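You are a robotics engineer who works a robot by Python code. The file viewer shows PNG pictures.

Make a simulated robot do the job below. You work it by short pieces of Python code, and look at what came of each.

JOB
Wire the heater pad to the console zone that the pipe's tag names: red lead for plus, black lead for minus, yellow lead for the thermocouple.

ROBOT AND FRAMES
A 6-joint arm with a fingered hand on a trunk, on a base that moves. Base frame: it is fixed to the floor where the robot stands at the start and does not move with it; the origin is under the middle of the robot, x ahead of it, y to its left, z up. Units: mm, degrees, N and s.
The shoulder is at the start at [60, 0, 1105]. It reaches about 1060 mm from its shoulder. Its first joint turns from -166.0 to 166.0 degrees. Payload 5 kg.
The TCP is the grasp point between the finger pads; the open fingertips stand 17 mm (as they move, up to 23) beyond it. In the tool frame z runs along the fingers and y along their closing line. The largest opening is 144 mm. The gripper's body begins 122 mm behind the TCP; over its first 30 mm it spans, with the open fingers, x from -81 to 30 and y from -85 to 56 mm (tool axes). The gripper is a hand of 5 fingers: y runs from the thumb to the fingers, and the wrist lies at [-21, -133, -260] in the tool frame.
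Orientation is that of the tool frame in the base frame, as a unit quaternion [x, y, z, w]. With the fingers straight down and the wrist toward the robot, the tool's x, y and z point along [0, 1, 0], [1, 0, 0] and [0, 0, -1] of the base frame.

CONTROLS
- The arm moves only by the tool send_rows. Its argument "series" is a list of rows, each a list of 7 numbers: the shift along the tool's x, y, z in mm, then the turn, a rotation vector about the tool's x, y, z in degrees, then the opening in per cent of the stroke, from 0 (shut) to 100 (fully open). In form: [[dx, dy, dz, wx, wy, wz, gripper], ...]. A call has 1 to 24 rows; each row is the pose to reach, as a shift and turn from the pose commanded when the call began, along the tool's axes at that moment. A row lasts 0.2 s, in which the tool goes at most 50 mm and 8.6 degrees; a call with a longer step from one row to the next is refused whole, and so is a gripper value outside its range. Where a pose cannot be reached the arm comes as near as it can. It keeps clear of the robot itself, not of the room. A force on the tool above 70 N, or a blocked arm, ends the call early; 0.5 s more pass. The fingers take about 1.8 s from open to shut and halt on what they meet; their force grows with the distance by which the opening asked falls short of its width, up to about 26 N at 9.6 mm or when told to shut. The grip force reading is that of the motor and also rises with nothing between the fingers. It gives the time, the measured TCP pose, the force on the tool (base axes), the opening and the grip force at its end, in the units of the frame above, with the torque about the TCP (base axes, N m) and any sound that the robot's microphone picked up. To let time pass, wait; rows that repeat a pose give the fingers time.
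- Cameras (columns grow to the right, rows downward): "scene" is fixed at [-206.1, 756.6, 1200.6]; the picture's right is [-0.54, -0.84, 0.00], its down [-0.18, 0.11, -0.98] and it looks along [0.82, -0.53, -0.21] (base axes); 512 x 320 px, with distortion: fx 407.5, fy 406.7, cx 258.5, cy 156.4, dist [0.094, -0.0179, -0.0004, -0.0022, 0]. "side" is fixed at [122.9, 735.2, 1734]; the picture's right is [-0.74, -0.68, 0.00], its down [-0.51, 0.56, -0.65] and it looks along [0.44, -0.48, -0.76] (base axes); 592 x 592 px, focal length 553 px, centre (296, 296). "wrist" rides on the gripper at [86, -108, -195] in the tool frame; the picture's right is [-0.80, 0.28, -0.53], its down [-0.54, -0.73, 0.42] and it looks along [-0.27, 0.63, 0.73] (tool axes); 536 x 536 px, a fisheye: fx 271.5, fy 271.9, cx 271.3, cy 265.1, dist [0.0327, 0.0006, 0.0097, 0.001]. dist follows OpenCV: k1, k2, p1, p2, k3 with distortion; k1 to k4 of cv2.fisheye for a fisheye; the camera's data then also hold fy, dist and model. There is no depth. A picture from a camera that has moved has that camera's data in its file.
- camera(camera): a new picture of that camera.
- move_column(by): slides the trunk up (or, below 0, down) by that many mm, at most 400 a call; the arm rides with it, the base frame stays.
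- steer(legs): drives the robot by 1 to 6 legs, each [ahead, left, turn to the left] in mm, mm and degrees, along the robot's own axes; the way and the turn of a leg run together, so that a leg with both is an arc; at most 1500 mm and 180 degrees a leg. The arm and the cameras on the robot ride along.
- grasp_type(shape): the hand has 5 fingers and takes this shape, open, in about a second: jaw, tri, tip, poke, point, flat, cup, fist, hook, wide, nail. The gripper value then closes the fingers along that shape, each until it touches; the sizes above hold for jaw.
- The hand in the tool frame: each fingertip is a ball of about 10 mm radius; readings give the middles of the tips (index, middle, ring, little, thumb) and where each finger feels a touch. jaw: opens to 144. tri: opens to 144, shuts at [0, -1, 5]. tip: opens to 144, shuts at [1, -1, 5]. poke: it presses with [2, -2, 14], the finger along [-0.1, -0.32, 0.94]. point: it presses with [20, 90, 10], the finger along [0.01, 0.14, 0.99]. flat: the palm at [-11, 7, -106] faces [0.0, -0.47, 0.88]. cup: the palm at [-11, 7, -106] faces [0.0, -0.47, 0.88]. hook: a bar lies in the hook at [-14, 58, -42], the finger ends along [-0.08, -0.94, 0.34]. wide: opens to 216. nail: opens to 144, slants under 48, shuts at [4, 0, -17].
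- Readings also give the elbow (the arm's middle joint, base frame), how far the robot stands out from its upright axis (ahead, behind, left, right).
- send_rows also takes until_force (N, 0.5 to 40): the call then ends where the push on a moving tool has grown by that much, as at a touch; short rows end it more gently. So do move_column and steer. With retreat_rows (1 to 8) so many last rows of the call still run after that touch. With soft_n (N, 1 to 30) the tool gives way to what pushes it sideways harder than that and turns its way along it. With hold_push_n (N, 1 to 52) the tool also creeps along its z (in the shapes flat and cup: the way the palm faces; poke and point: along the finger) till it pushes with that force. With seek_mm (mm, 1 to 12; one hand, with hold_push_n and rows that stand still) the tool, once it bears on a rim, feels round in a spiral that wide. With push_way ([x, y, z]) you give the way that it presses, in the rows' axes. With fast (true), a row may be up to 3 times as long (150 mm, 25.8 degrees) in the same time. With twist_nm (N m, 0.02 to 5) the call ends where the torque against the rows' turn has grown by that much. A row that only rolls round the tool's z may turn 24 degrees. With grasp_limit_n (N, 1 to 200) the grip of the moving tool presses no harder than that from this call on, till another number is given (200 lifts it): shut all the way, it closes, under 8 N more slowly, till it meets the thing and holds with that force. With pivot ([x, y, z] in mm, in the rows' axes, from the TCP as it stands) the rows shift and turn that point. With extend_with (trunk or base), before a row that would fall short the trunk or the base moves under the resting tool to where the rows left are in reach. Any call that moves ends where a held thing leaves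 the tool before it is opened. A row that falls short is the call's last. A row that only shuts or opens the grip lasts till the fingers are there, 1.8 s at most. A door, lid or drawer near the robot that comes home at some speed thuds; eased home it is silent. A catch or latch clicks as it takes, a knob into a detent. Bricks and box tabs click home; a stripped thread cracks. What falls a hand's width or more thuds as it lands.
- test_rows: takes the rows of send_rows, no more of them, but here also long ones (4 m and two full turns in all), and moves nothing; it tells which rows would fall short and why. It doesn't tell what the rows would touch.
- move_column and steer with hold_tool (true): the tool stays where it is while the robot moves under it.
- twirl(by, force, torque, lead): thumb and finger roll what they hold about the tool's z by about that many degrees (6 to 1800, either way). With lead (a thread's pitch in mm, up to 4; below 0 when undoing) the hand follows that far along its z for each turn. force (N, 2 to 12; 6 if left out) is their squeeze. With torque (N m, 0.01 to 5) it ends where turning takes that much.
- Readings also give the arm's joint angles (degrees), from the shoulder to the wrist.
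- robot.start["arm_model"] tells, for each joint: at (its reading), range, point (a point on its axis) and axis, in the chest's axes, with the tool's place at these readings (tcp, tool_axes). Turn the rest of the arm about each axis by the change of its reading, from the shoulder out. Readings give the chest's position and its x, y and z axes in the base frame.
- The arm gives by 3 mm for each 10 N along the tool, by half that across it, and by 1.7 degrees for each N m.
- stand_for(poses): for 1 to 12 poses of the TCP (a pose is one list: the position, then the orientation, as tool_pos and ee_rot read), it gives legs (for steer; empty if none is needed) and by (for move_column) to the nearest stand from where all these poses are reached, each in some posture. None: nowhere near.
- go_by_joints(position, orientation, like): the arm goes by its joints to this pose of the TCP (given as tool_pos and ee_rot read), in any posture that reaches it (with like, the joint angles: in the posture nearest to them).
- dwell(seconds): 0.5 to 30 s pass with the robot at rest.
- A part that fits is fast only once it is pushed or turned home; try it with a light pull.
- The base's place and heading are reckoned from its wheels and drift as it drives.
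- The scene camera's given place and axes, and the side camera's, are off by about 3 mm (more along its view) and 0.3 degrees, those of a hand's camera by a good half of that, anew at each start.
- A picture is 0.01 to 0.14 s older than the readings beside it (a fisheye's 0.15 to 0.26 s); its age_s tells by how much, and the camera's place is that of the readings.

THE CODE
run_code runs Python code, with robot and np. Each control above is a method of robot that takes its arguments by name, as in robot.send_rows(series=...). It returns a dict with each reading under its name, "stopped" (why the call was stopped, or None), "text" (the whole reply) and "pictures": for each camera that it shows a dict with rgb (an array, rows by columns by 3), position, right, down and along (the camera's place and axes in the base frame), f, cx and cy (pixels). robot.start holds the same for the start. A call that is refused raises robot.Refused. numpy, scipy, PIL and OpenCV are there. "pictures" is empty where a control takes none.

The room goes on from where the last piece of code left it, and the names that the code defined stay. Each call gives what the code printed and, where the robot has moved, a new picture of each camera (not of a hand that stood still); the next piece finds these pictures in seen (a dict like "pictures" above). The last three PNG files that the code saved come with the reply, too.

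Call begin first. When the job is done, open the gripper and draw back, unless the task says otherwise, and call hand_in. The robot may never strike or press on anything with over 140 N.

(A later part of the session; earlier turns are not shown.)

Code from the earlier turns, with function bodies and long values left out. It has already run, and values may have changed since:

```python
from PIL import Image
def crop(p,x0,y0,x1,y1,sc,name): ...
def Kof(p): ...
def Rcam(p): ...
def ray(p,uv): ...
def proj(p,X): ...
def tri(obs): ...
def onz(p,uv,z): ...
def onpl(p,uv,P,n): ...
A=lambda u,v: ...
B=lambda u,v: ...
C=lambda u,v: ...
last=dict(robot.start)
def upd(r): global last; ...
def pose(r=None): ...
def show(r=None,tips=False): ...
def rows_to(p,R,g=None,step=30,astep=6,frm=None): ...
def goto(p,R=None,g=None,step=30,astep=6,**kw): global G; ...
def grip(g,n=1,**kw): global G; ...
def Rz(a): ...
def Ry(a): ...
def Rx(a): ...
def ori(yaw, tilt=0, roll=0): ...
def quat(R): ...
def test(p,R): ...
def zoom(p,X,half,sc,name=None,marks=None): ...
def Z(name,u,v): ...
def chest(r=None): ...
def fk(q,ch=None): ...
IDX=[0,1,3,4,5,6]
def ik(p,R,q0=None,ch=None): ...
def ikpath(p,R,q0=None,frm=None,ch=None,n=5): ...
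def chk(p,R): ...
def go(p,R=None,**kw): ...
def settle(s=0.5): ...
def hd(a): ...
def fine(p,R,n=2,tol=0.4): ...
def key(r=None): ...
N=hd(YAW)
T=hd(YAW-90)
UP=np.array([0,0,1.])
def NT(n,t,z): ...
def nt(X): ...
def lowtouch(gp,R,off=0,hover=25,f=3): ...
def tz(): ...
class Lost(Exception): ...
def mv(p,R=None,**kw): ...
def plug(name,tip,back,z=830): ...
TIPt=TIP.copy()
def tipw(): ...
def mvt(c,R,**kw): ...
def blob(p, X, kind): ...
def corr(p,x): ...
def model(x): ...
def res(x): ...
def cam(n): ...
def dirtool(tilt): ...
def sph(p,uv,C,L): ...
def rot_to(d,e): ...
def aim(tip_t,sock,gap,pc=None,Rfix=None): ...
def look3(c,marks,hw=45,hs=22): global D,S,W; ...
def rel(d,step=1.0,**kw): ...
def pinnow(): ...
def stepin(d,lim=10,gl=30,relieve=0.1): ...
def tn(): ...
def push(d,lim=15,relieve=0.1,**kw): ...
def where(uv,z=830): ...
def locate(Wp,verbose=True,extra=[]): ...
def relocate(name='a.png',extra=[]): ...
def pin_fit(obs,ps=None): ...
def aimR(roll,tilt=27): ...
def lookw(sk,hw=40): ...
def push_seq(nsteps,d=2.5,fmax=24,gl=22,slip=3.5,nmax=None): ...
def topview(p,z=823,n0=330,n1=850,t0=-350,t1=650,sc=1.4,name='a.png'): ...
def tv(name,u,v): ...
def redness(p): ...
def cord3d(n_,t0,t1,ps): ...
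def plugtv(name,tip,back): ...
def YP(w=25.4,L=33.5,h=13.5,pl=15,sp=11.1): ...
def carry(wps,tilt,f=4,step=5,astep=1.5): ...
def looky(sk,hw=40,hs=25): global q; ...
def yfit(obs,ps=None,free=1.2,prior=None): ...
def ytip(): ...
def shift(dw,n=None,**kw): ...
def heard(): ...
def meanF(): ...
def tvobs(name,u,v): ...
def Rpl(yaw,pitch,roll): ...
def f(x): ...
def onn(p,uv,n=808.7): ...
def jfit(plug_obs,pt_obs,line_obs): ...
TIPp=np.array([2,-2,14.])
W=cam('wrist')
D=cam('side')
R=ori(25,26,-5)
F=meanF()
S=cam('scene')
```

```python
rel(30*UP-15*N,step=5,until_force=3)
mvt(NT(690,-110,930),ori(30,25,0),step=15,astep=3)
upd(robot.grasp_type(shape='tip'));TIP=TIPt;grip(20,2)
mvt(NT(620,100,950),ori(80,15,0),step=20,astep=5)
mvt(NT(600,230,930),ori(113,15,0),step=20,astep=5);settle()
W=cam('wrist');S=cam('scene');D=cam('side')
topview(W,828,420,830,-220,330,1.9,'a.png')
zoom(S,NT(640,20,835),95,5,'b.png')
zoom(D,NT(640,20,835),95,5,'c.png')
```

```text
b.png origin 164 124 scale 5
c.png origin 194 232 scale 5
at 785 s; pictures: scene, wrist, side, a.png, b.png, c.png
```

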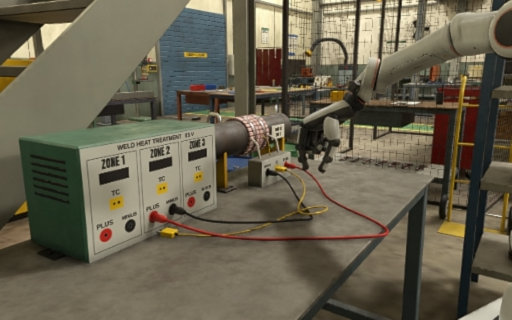

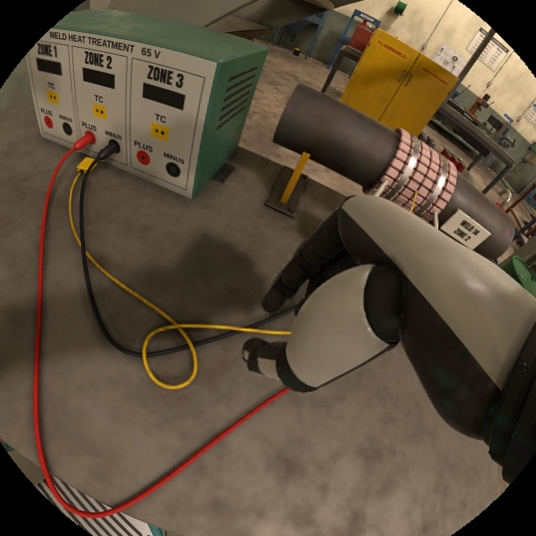

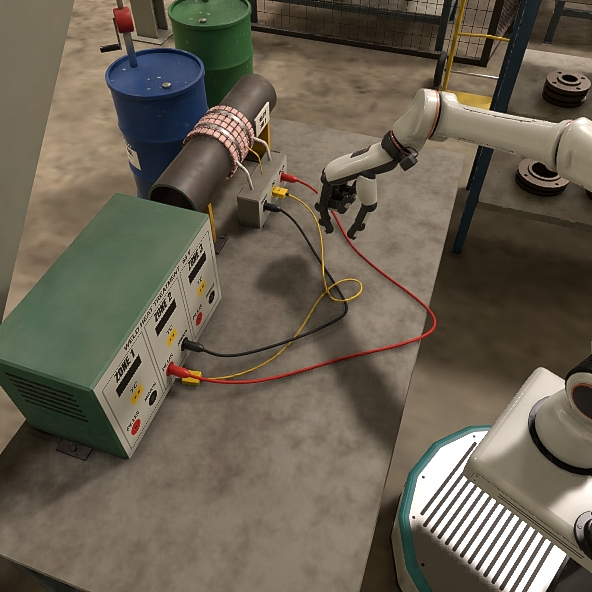

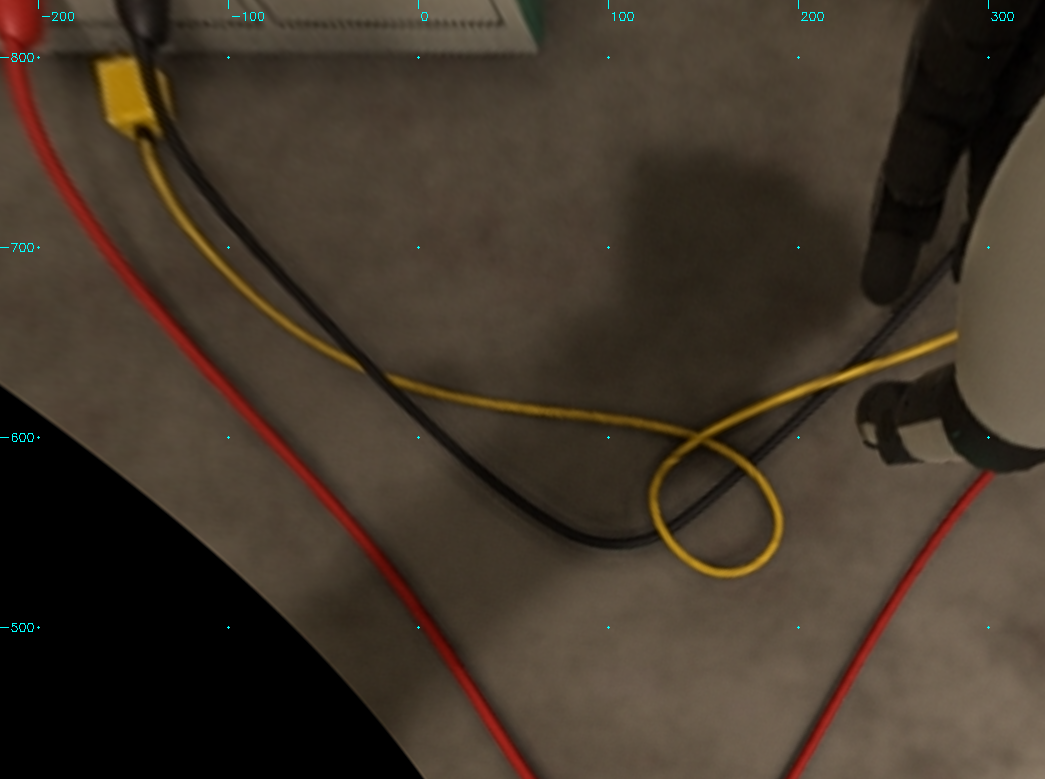

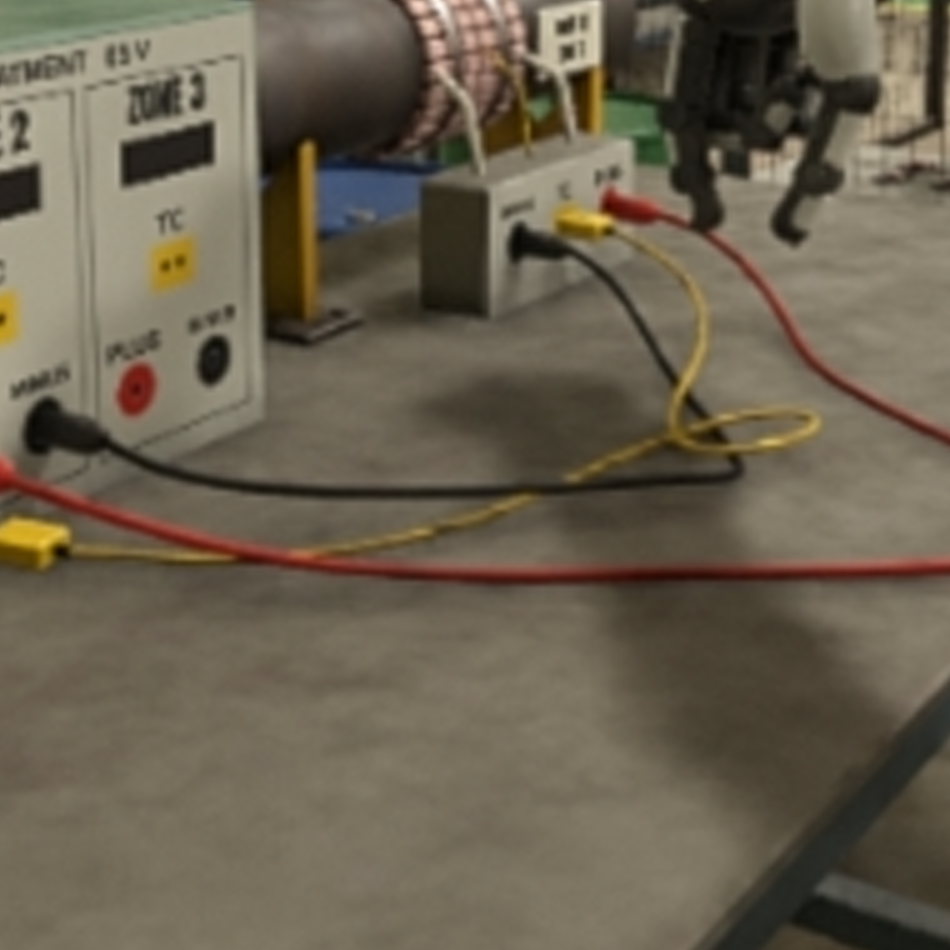

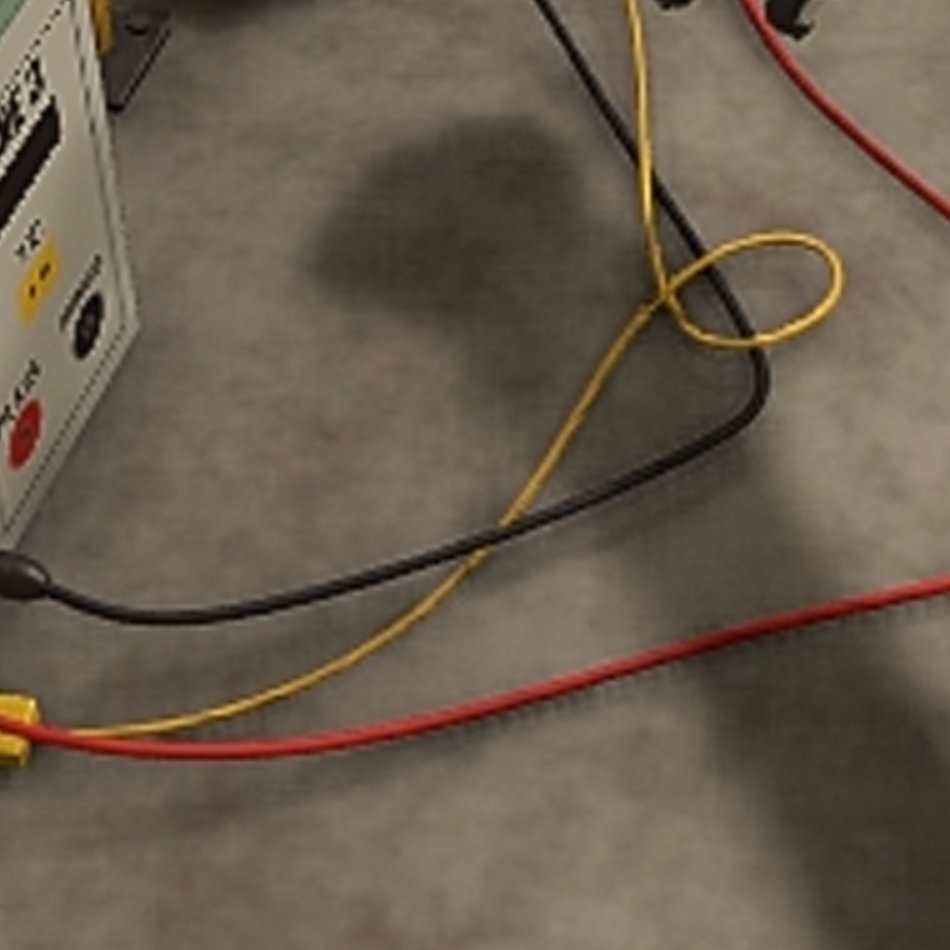

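```python
from scipy.ndimage import map_coordinates
def yel(p):
    im=p['rgb'].astype(float);return (im[...,0]+im[...,1])/2-im[...,2]-0.6*np.abs(im[...,0]-im[...,1])
def cordz(u,v,name='a.png',score=yel,zs=np.arange(819,870,0.5),cams=None):
    uv=proj(W,tv(name,u,v));out=[]
    for p in (cams or (S,D)):
        sc=score(p);X=np.array([onz(W,uv,z) for z in zs]);q=proj(p,X)
        val=map_coordinates(sc,[q[:,1],q[:,0]],order=1);val=np.convolve(val,np.ones(5)/5,'same');out.append(X[np.argmax(val)])
    return out
for uv in [(165,192),(205,252),(250,298),(300,338),(350,365),(420,390),(480,403),(540,411),(600,417),(650,425),(780,520),(730,574),(654,495),(780,401),(900,356)]:
    print(uv,[np.round(nt(X),1) for X in cordz(*uv)])
blk=lambda p:-p['rgb'].astype(float).sum(2)
for uv in [(200,185),(270,262),(330,325),(385,383),(450,447),(520,505),(615,543)]:
    print('black',uv,[np.round(nt(X),1) for X in cordz(*uv,score=blk)])
```

```text
(165, 192) [array([ 728.6, -132.6,  828.5]), array([ 728.9, -133.2,  828. ])]
(205, 252) [array([ 699. , -114.6,  825.5]), array([ 698. , -113.1,  827. ])]
(250, 298) [array([672. , -86.6, 830. ]), array([674.9, -91.2, 825. ])]
(300, 338) [array([653.9, -65. , 824.5]), array([653.4, -64.2, 825.5])]
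(350, 365) [array([639.5, -38.4, 824.5]), array([639.5, -38.4, 824.5])]
(420, 390) [array([626.9,  -2.1, 823. ]), array([618.3,  10.5, 843. ])]
(480, 403) [array([619.9,  30. , 823. ]), array([620.5,  29.2, 821.5])]
(540, 411) [array([613.9,  64. , 827.5]), array([616.2,  61.4, 821.5])]
(600, 417) [array([612.8,  93.8, 822. ]), array([613.6,  93.2, 820. ])]
(650, 425) [array([608.3, 120.8, 822.5]), array([595.2, 129.4, 858. ])]
(780, 520) [array([558. , 190.3, 820. ]), array([554.8, 190.7, 835. ])]
(730, 574) [array([526.5, 165.5, 840. ]), array([527.4, 164.7, 832.5])]
(654, 495) [array([565.2, 128.2, 845. ]), array([568.5, 125.2, 832. ])]
(780, 401) [array([612.6, 190.9, 843.5]), array([618.7, 190.5, 828.5])]
(900, 356) [array([646.3, 255. , 820.5]), array([641.2, 253.2, 831. ])]
black (200, 185) [array([714.1, -90.8, 852. ]), array([714.5, -91.3, 851.5])]
black (270, 262) [array([681.2, -63. , 845. ]), array([682.1, -64.3, 843.5])]
black (330, 325) [array([651.7, -35.8, 841.5]), array([653. , -37.8, 839. ])]
black (385, 383) [array([623.6,  -9.8, 839. ]), array([623.8, -10.2, 838.5])]
black (450, 447) [array([591.6,  22.3, 837.5]), array([591.6,  22.3, 837.5])]
black (520, 505) [array([562.2,  57.6, 836.5]), array([562.2,  57.6, 836.5])]
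black (615, 543) [array([542.7, 106.4, 837. ]), array([545.8, 101. , 819. ])]
at 785 s; pictures: none, as the robot has not moved
```

```python
W0=W
grip(13,2)
mvt(NT(570,200,900),ori(60,10,0),step=15,astep=4)
mvt(NT(550,190,870),ori(25,8,0),step=10,astep=4);settle()
W=cam('wrist');S=cam('scene');D=cam('side')
topview(W,834,500,640,100,240,6,'a.png')
topview(W0,834,500,640,100,240,6,'b.png')
topview(D,834,500,640,100,240,6,'c.png')
key()
```

```text
t 793.7 pos [577.7, 45.3, 874.8] F [-0.3, 0.4, 0.0] T [0.03, -0.02, 0.01] w 17.8 gf 0.1 tips [0.9, 18.9, 4.9] [-0.4, -21.4, 5.4] touch None stop None
at 794 s; pictures: scene, wrist, side, a.png, b.png, c.png
```

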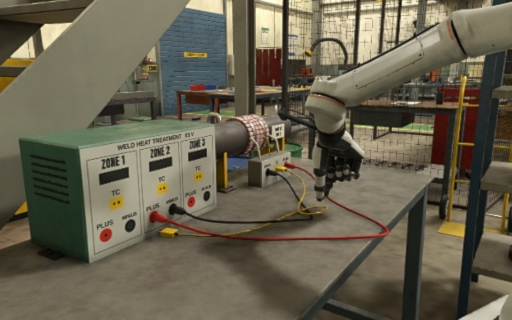

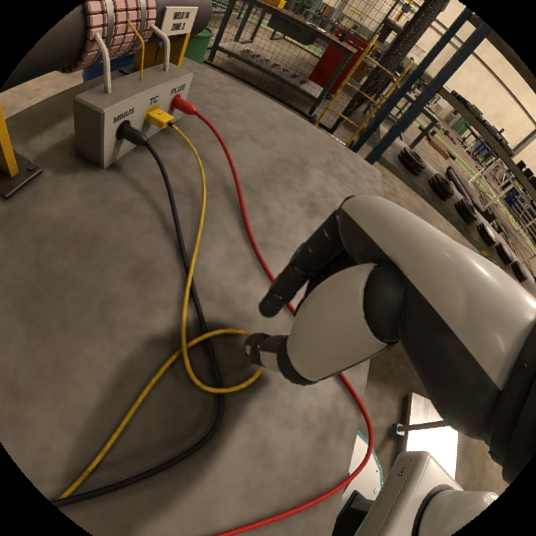

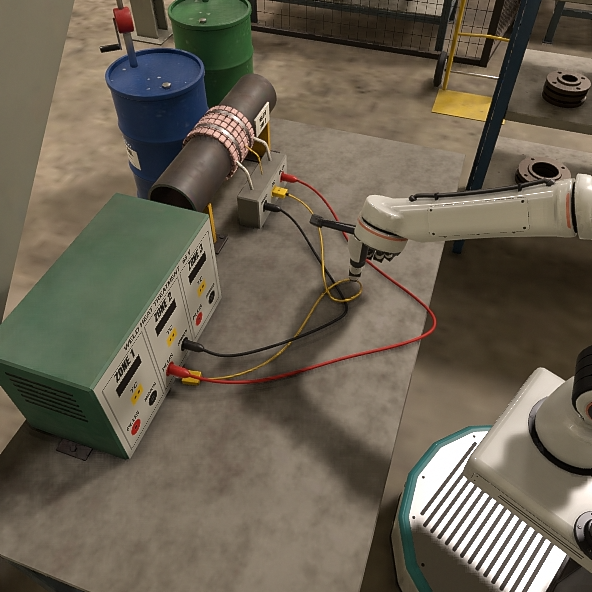

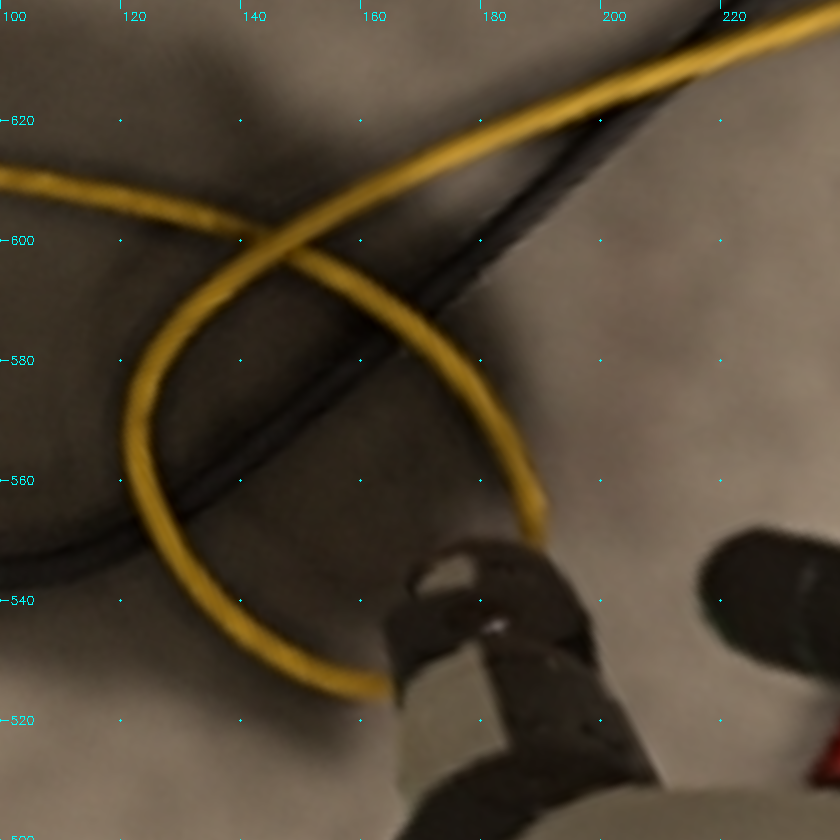

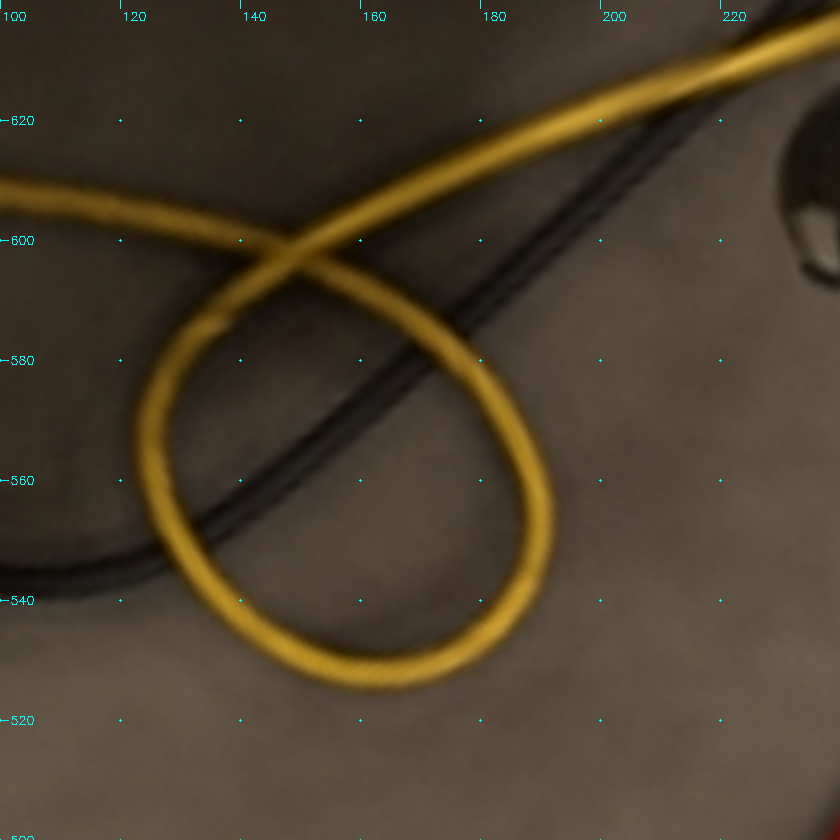

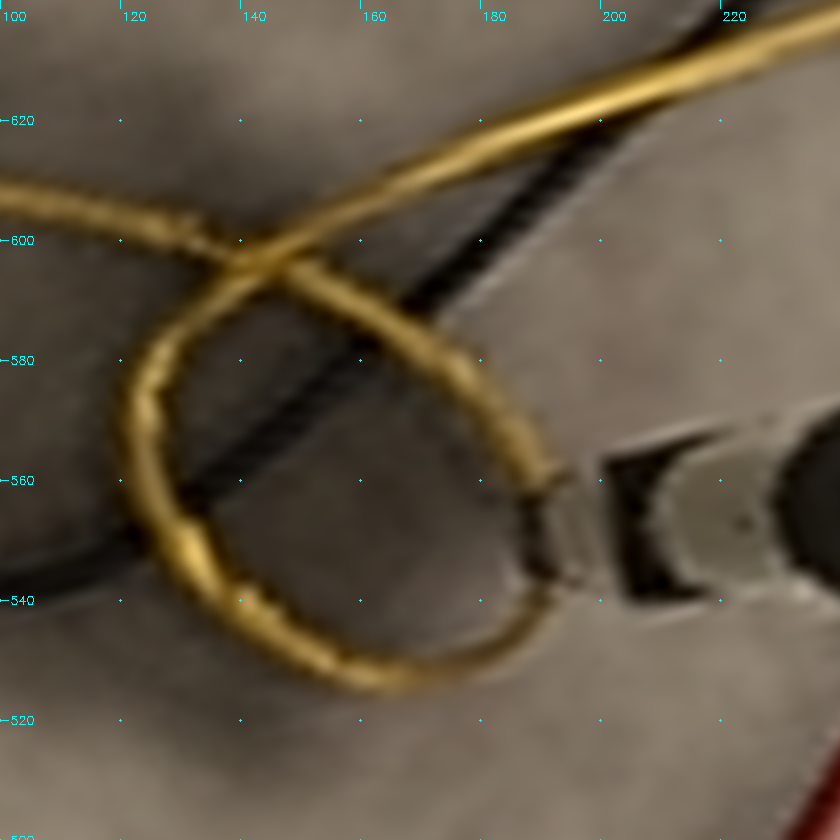

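```python
R=ori(24,5,0)
mvt(NT(552,189.5,846),R,step=5,until_force=3);mvt(NT(552,189.5,834),R,step=2,until_force=3);tn()
grip(0,3,grasp_limit_n=12);key()
shift(15*UP,n=8);settle();key()
look3(tipw(),[],45,30)
```

```text
pinch nt [553.7 189.4 833.6] F [ 0.2 -0.  -1. ] Tq [  4.  -9. -10.] gf 0.0 w 17.8 [0.9, 18.9, 4.9] [-0.4, -21.4, 5.4] [] None
t 798.3 pos [582.4, 45.3, 841.2] F [-0.1, -0.2, 0.1] T [0.02, 0.02, 0.01] w 0.3 gf 12.3 tips [2.3, 6.9, 6.2] [1.0, -10.6, 4.5] touch None stop None 
t 800.8 pos [581.5, 45.3, 854.0] F [-1.3, -0.7, 0.0] T [0.03, 0.02, -0.02] w 0.3 gf 12.7 tips [2.3, 6.9, 6.2] [1.0, -10.6, 4.5] touch None stop None 
a.png origin 219 278 scale 10
b.png origin 291 171 scale 15
c.png origin 323 245 scale 15
at 801 s; pictures: scene, wrist, side, a.png, b.png, c.png
```

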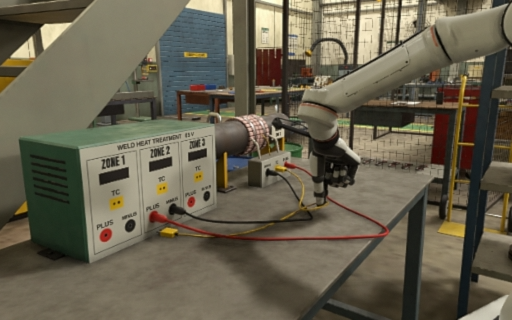

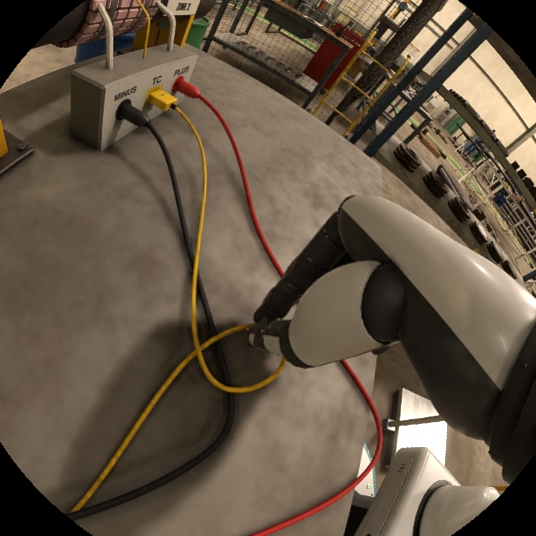

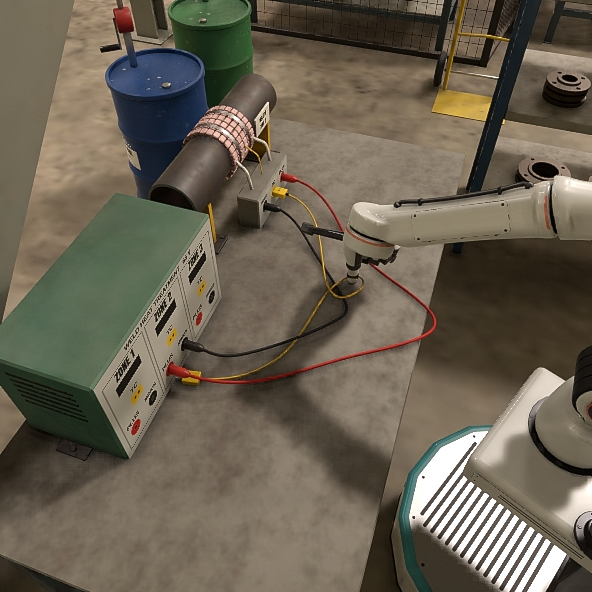

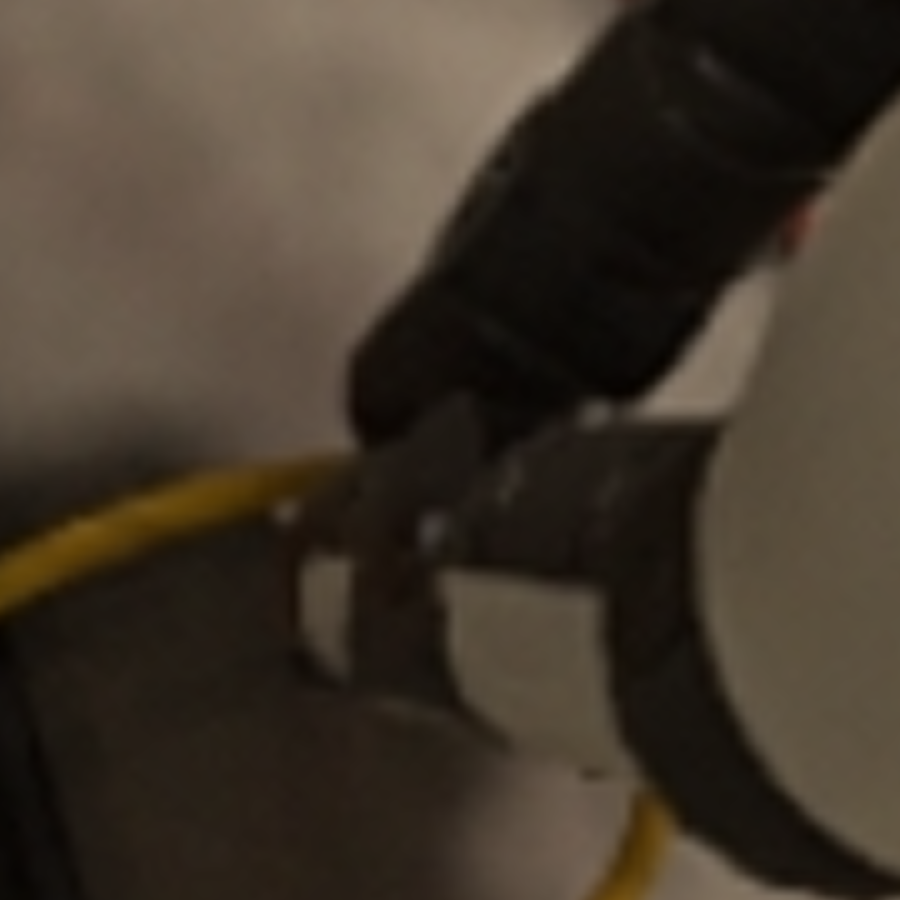

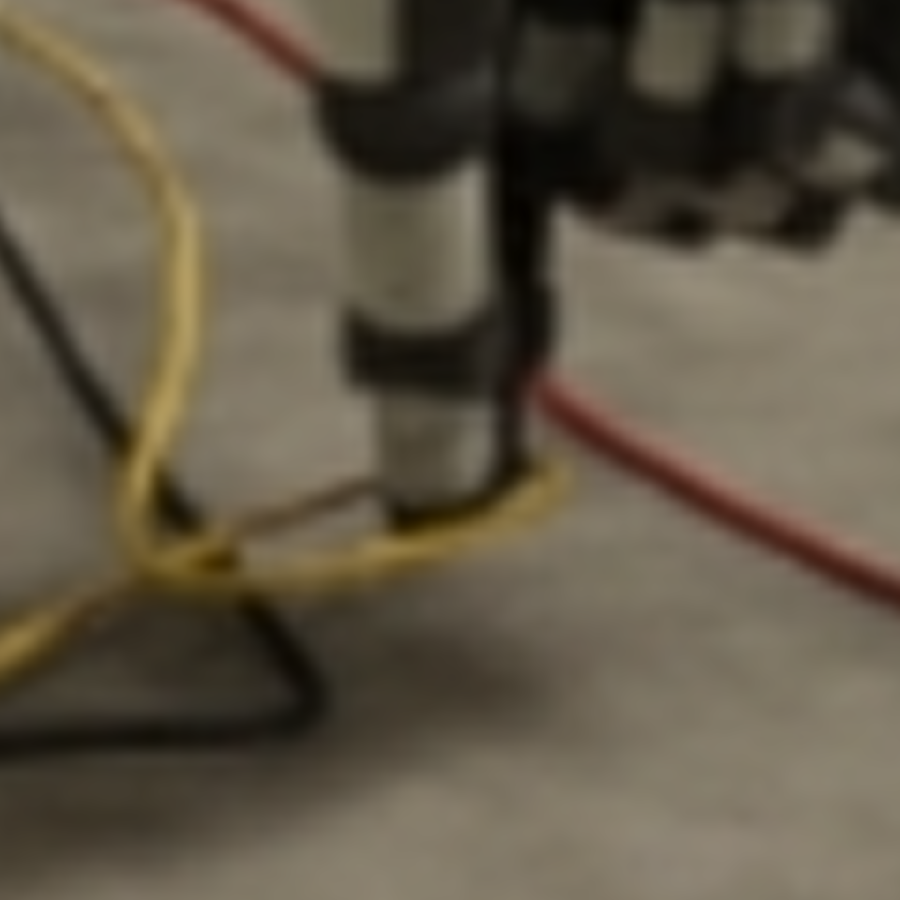

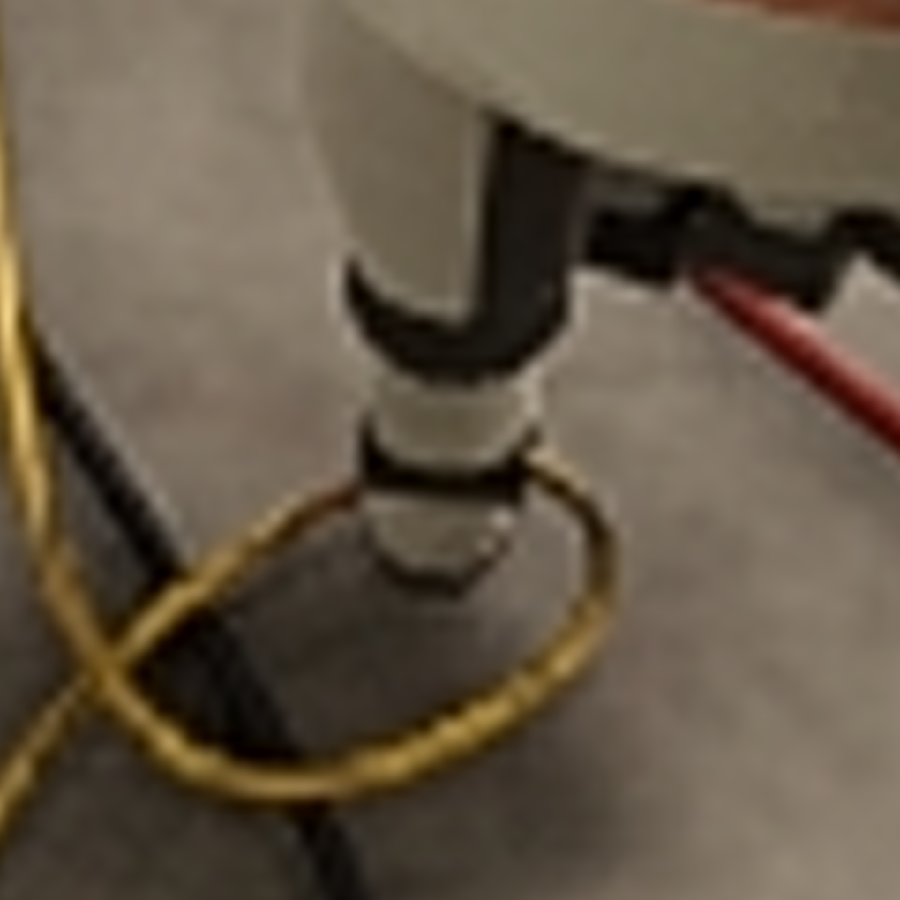

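```python
mvt(NT(560,240,856),ori(60,5,0),step=4,astep=2,until_force=3);tn()
mvt(NT(565,310,860),ori(90,5,0),step=4,astep=2,until_force=3);tn()
S=cam('scene');D=cam('side')
zoom(S,NT(640,20,835),95,5,'b.png')
zoom(D,NT(640,20,835),95,5,'c.png')
```

```text
pinch nt [561.2 239.9 857.3] F [-0.2 -0.4  1.1] Tq [20. 30. 10.] gf 12.4 w 0.3 [2.3, 6.9, 6.2] [1.0, -10.6, 4.5] [] None
pinch nt [564.5 309.8 860.3] F [ 0.2 -0.7 -0.7] Tq [ 31.   3. -30.] gf 12.3 w 0.3 [2.3, 6.9, 6.2] [1.0, -10.6, 4.5] [] None
b.png origin 164 124 scale 5
c.png origin 194 232 scale 5
at 809 s; pictures: scene, wrist, side, b.png, c.png
```

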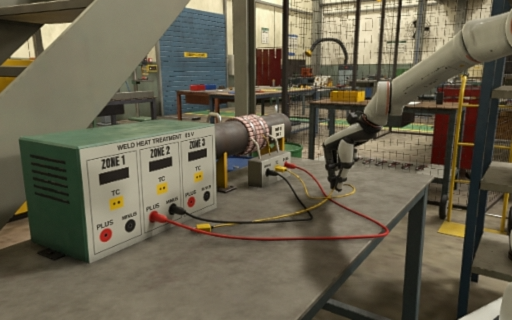

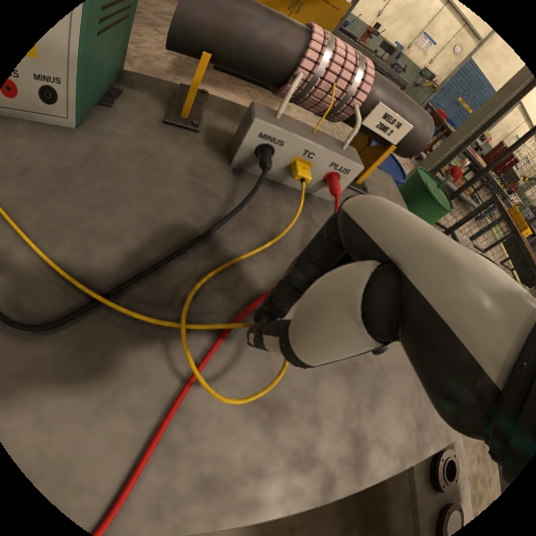

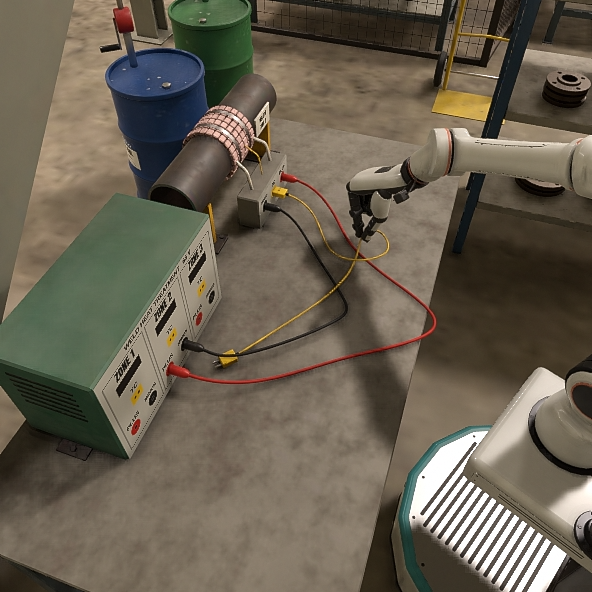

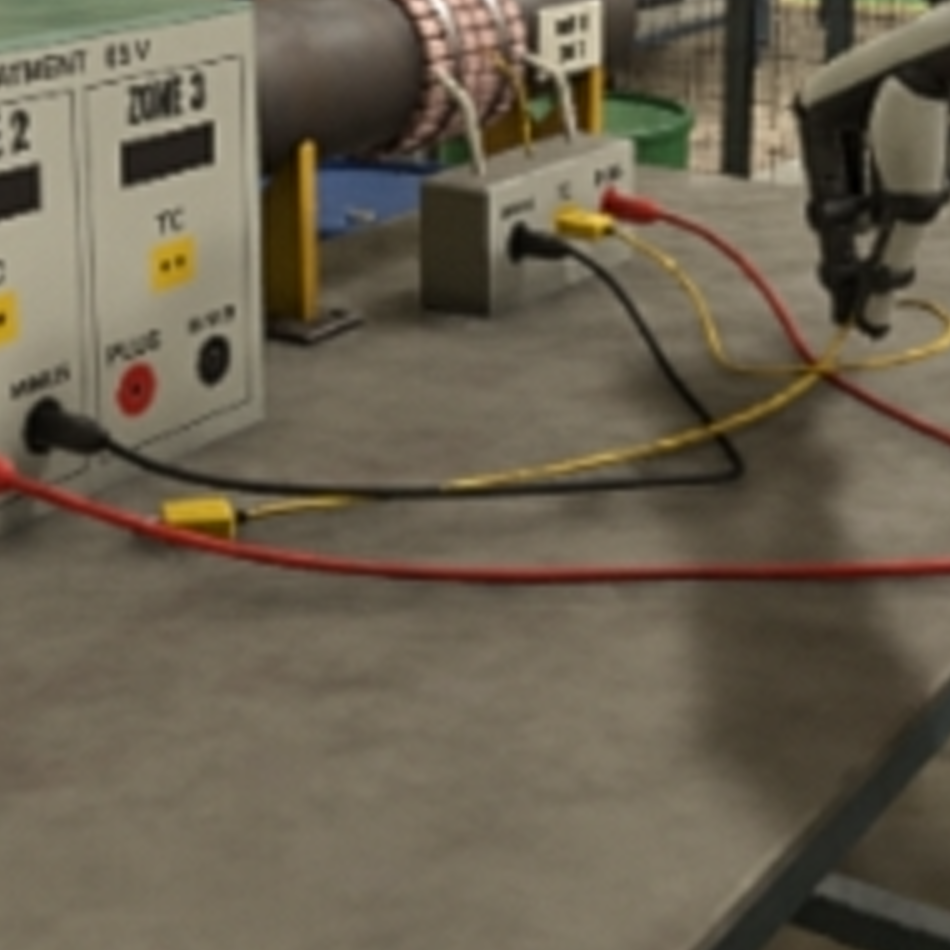

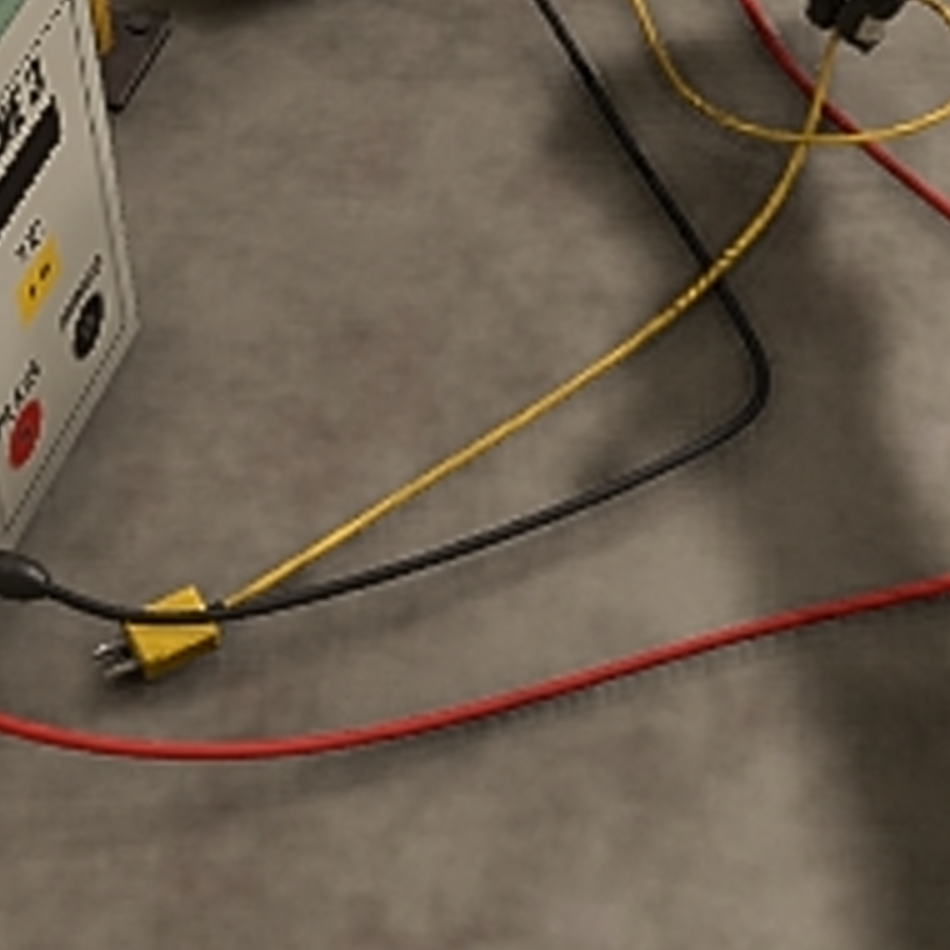

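```python
mvt(NT(590,400,872),ori(105,5,0),step=5,astep=2,until_force=3);tn()
mvt(NT(600,490,872),ori(112,5,0),step=5,astep=2,until_force=3);tn()
S=cam('scene');D=cam('side')
zoom(S,NT(640,150,835),80,6,'b.png')
zoom(D,NT(620,250,835),110,4,'c.png')
```

```text
pinch nt [589.3 399.2 871.7] F [0.3 0.6 0.7] Tq [ -8.  18. -40.] gf 12.1 w 0.3 [2.3, 6.9, 6.2] [1.0, -10.6, 4.5] [] None
pinch nt [599.9 488.4 873.1] F [-0.3 -0.3  0.1] Tq [  5.  13. -20.] gf 12.0 w 0.3 [2.3, 6.9, 6.2] [1.0, -10.6, 4.5] [] None
b.png origin 205 124 scale 6
c.png origin 220 144 scale 4
at 818 s; pictures: scene, wrist, side, b.png, c.png
```

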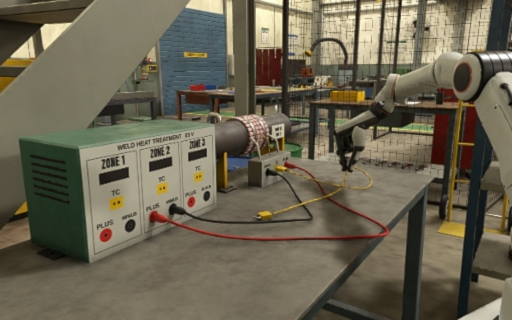

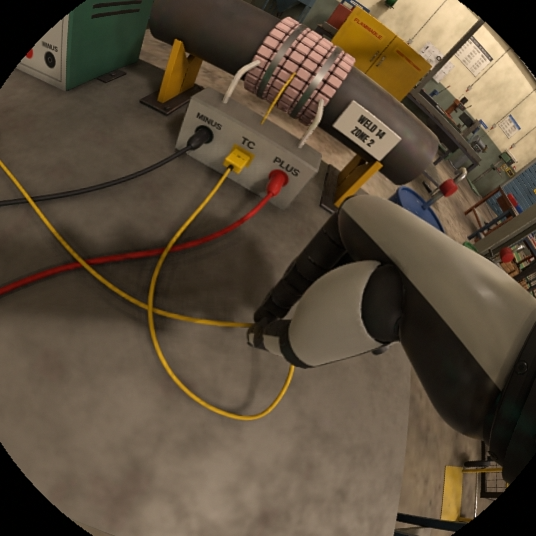

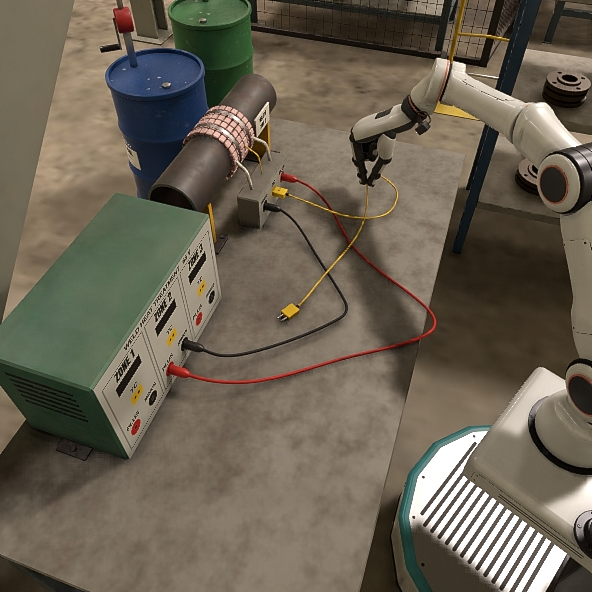

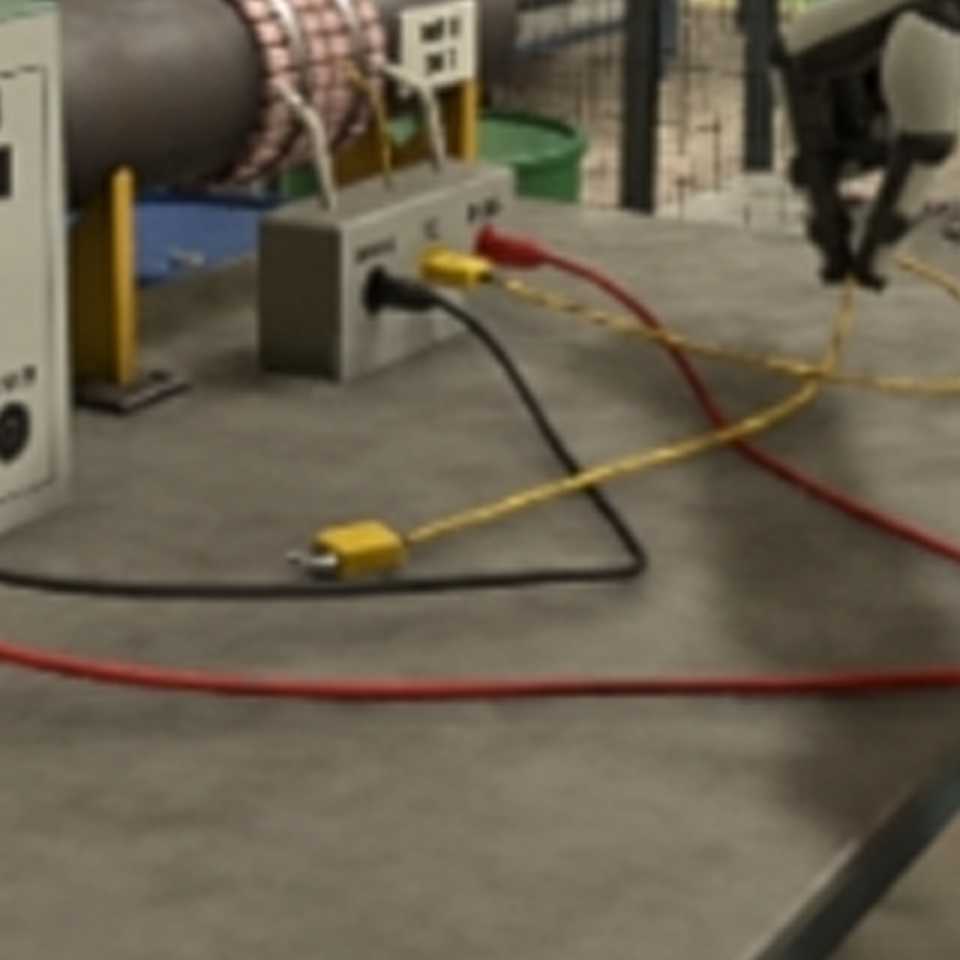

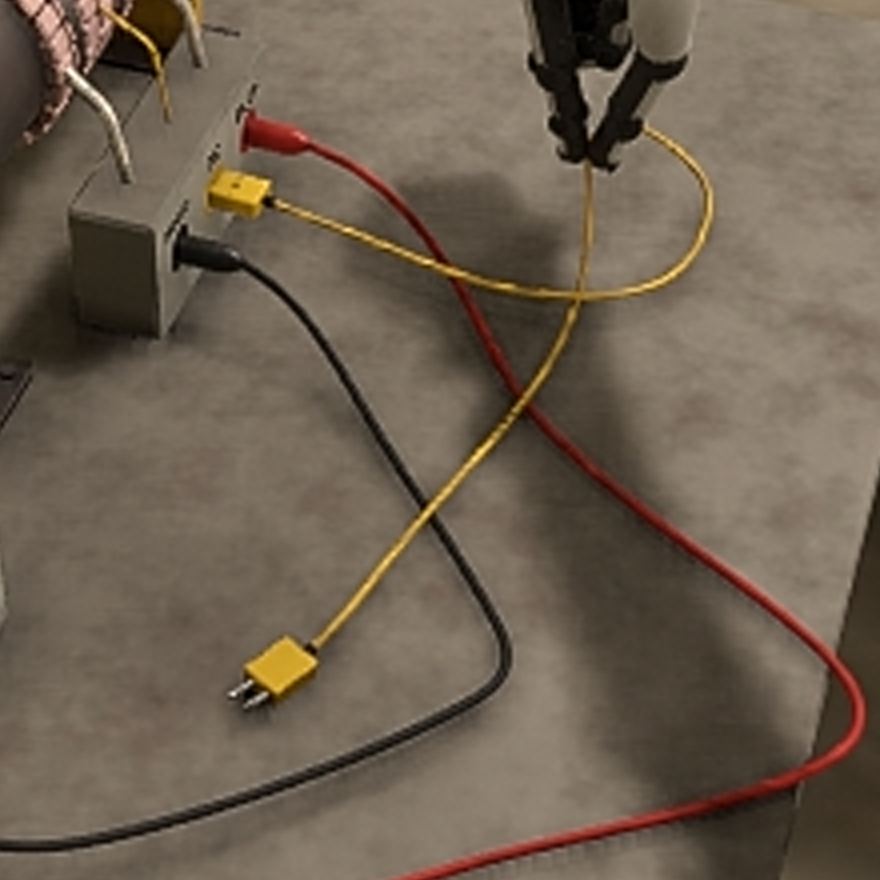

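```python
print(nt(where((290,312),830)), nt(where((460,250),0)))
for c_ in [(580,470,930),(540,450,950)]:
  for sgn in (1,-1):
    q_=np.array(last['joint angles'],float);out=[]
    for ro in (0,20,40,60,80,100):
        R_=ori(108,5,sgn*ro);q_,e=ikpath(NT(*c_)-R_@TIP,R_,q0=q_,n=4);p_,Rr,pts=fk(q_)
        out.append((sgn*ro,np.round(q_[IDX]).tolist(),round(e,1),np.round(nt(pts[5])).tolist()))
    print(c_)
    for o in out: print('   ',o)
```

```text
[651.8  62.5 830. ] [ 283.5 1274.8    0. ]
(580, 470, 930)
    (0, [27.0, 29.0, 69.0, 13.0, 72.0, -75.0], np.float64(0.0), [444.0, 502.0, 1193.0])
    (20, [22.0, 47.0, 35.0, -19.0, 105.0, -70.0], np.float64(0.0), [541.0, 511.0, 1222.0])
    (40, [17.0, 61.0, 12.0, -48.0, 135.0, -81.0], np.float64(44.2), [598.0, 483.0, 1210.0])
    (60, [12.0, 64.0, 12.0, -74.0, 152.0, -95.0], np.float64(97.3), [641.0, 450.0, 1174.0])
    (80, [9.0, 64.0, 19.0, -97.0, 164.0, -108.0], np.float64(145.3), [681.0, 419.0, 1119.0])
    (100, [6.0, 64.0, 30.0, -111.0, 164.0, -113.0], np.float64(192.6), [709.0, 388.0, 1043.0])
(580, 470, 930)
    (0, [27.0, 29.0, 69.0, 13.0, 72.0, -75.0], np.float64(0.0), [444.0, 502.0, 1193.0])
    (-20, [33.0, 21.0, 89.0, 47.0, 60.0, -101.0], np.float64(0.0), [362.0, 494.0, 1131.0])
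    (-40, [38.0, 21.0, 102.0, 76.0, 68.0, -136.0], np.float64(0.0), [306.0, 489.0, 1046.0])
    (-60, [40.0, 28.0, 108.0, 88.0, 91.0, -165.0], np.float64(0.0), [283.0, 486.0, 946.0])
    (-80, [40.0, 37.0, 102.0, 88.0, 108.0, -172.0], np.float64(53.6), [297.0, 512.0, 894.0])
    (-100, [38.0, 49.0, 88.0, 90.0, 122.0, -172.0], np.float64(121.6), [339.0, 554.0, 844.0])
(540, 450, 950)
    (0, [29.0, 21.0, 77.0, 13.0, 73.0, -77.0], np.float64(0.0), [404.0, 482.0, 1213.0])
    (20, [23.0, 35.0, 52.0, -16.0, 99.0, -69.0], np.float64(0.0), [501.0, 491.0, 1242.0])
    (40, [18.0, 59.0, 12.0, -56.0, 145.0, -89.0], np.float64(19.3), [584.0, 484.0, 1233.0])
    (60, [13.0, 61.0, 14.0, -85.0, 164.0, -107.0], np.float64(69.4), [630.0, 452.0, 1193.0])
    (80, [9.0, 59.0, 27.0, -97.0, 164.0, -108.0], np.float64(119.4), [668.0, 422.0, 1133.0])
    (100, [6.0, 59.0, 38.0, -110.0, 164.0, -112.0], np.float64(169.1), [693.0, 392.0, 1057.0])
(540, 450, 950)
    (0, [29.0, 21.0, 77.0, 13.0, 73.0, -77.0], np.float64(0.0), [404.0, 482.0, 1213.0])
    (-20, [36.0, 14.0, 96.0, 46.0, 63.0, -103.0], np.float64(0.0), [322.0, 474.0, 1151.0])
    (-40, [41.0, 14.0, 108.0, 73.0, 71.0, -136.0], np.float64(0.0), [266.0, 469.0, 1066.0])
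    (-60, [43.0, 21.0, 114.0, 85.0, 94.0, -165.0], np.float64(0.0), [243.0, 466.0, 966.0])
    (-80, [43.0, 29.0, 110.0, 86.0, 110.0, -172.0], np.float64(57.3), [255.0, 487.0, 922.0])
    (-100, [41.0, 38.0, 102.0, 88.0, 122.0, -172.0], np.float64(129.8), [287.0, 517.0, 886.0])
at 818 s; pictures: none, as the robot has not moved
```

```python
def strip(ims,name):
    Image.fromarray(np.hstack(ims)).save(name)
def snap(X,h=22,sc=7):
    D=cam('side');S=cam('scene');return np.vstack([zoom(D,X,h,sc),zoom(S,X,h,sc)])
X=NT(648,70,828);ims=[]
for ro,c_ in [(0,(590,475,925)),(-30,(585,472,928)),(-58,(580,470,930))]:
    mvt(NT(*c_),ori(108,5,ro),step=5,astep=2.5,until_force=3);settle();ims.append(snap(X))
strip(ims,'b.png');tn()
```

```text
pinch nt [580.6 470.6 930.1] F [ 0.  -0.9  0.1] Tq [  9.   4. -10.] gf 12.2 w 0.3 [2.3, 6.9, 6.2] [1.0, -10.6, 4.5] [] None
at 828 s; pictures: scene, wrist, side, b.png
```

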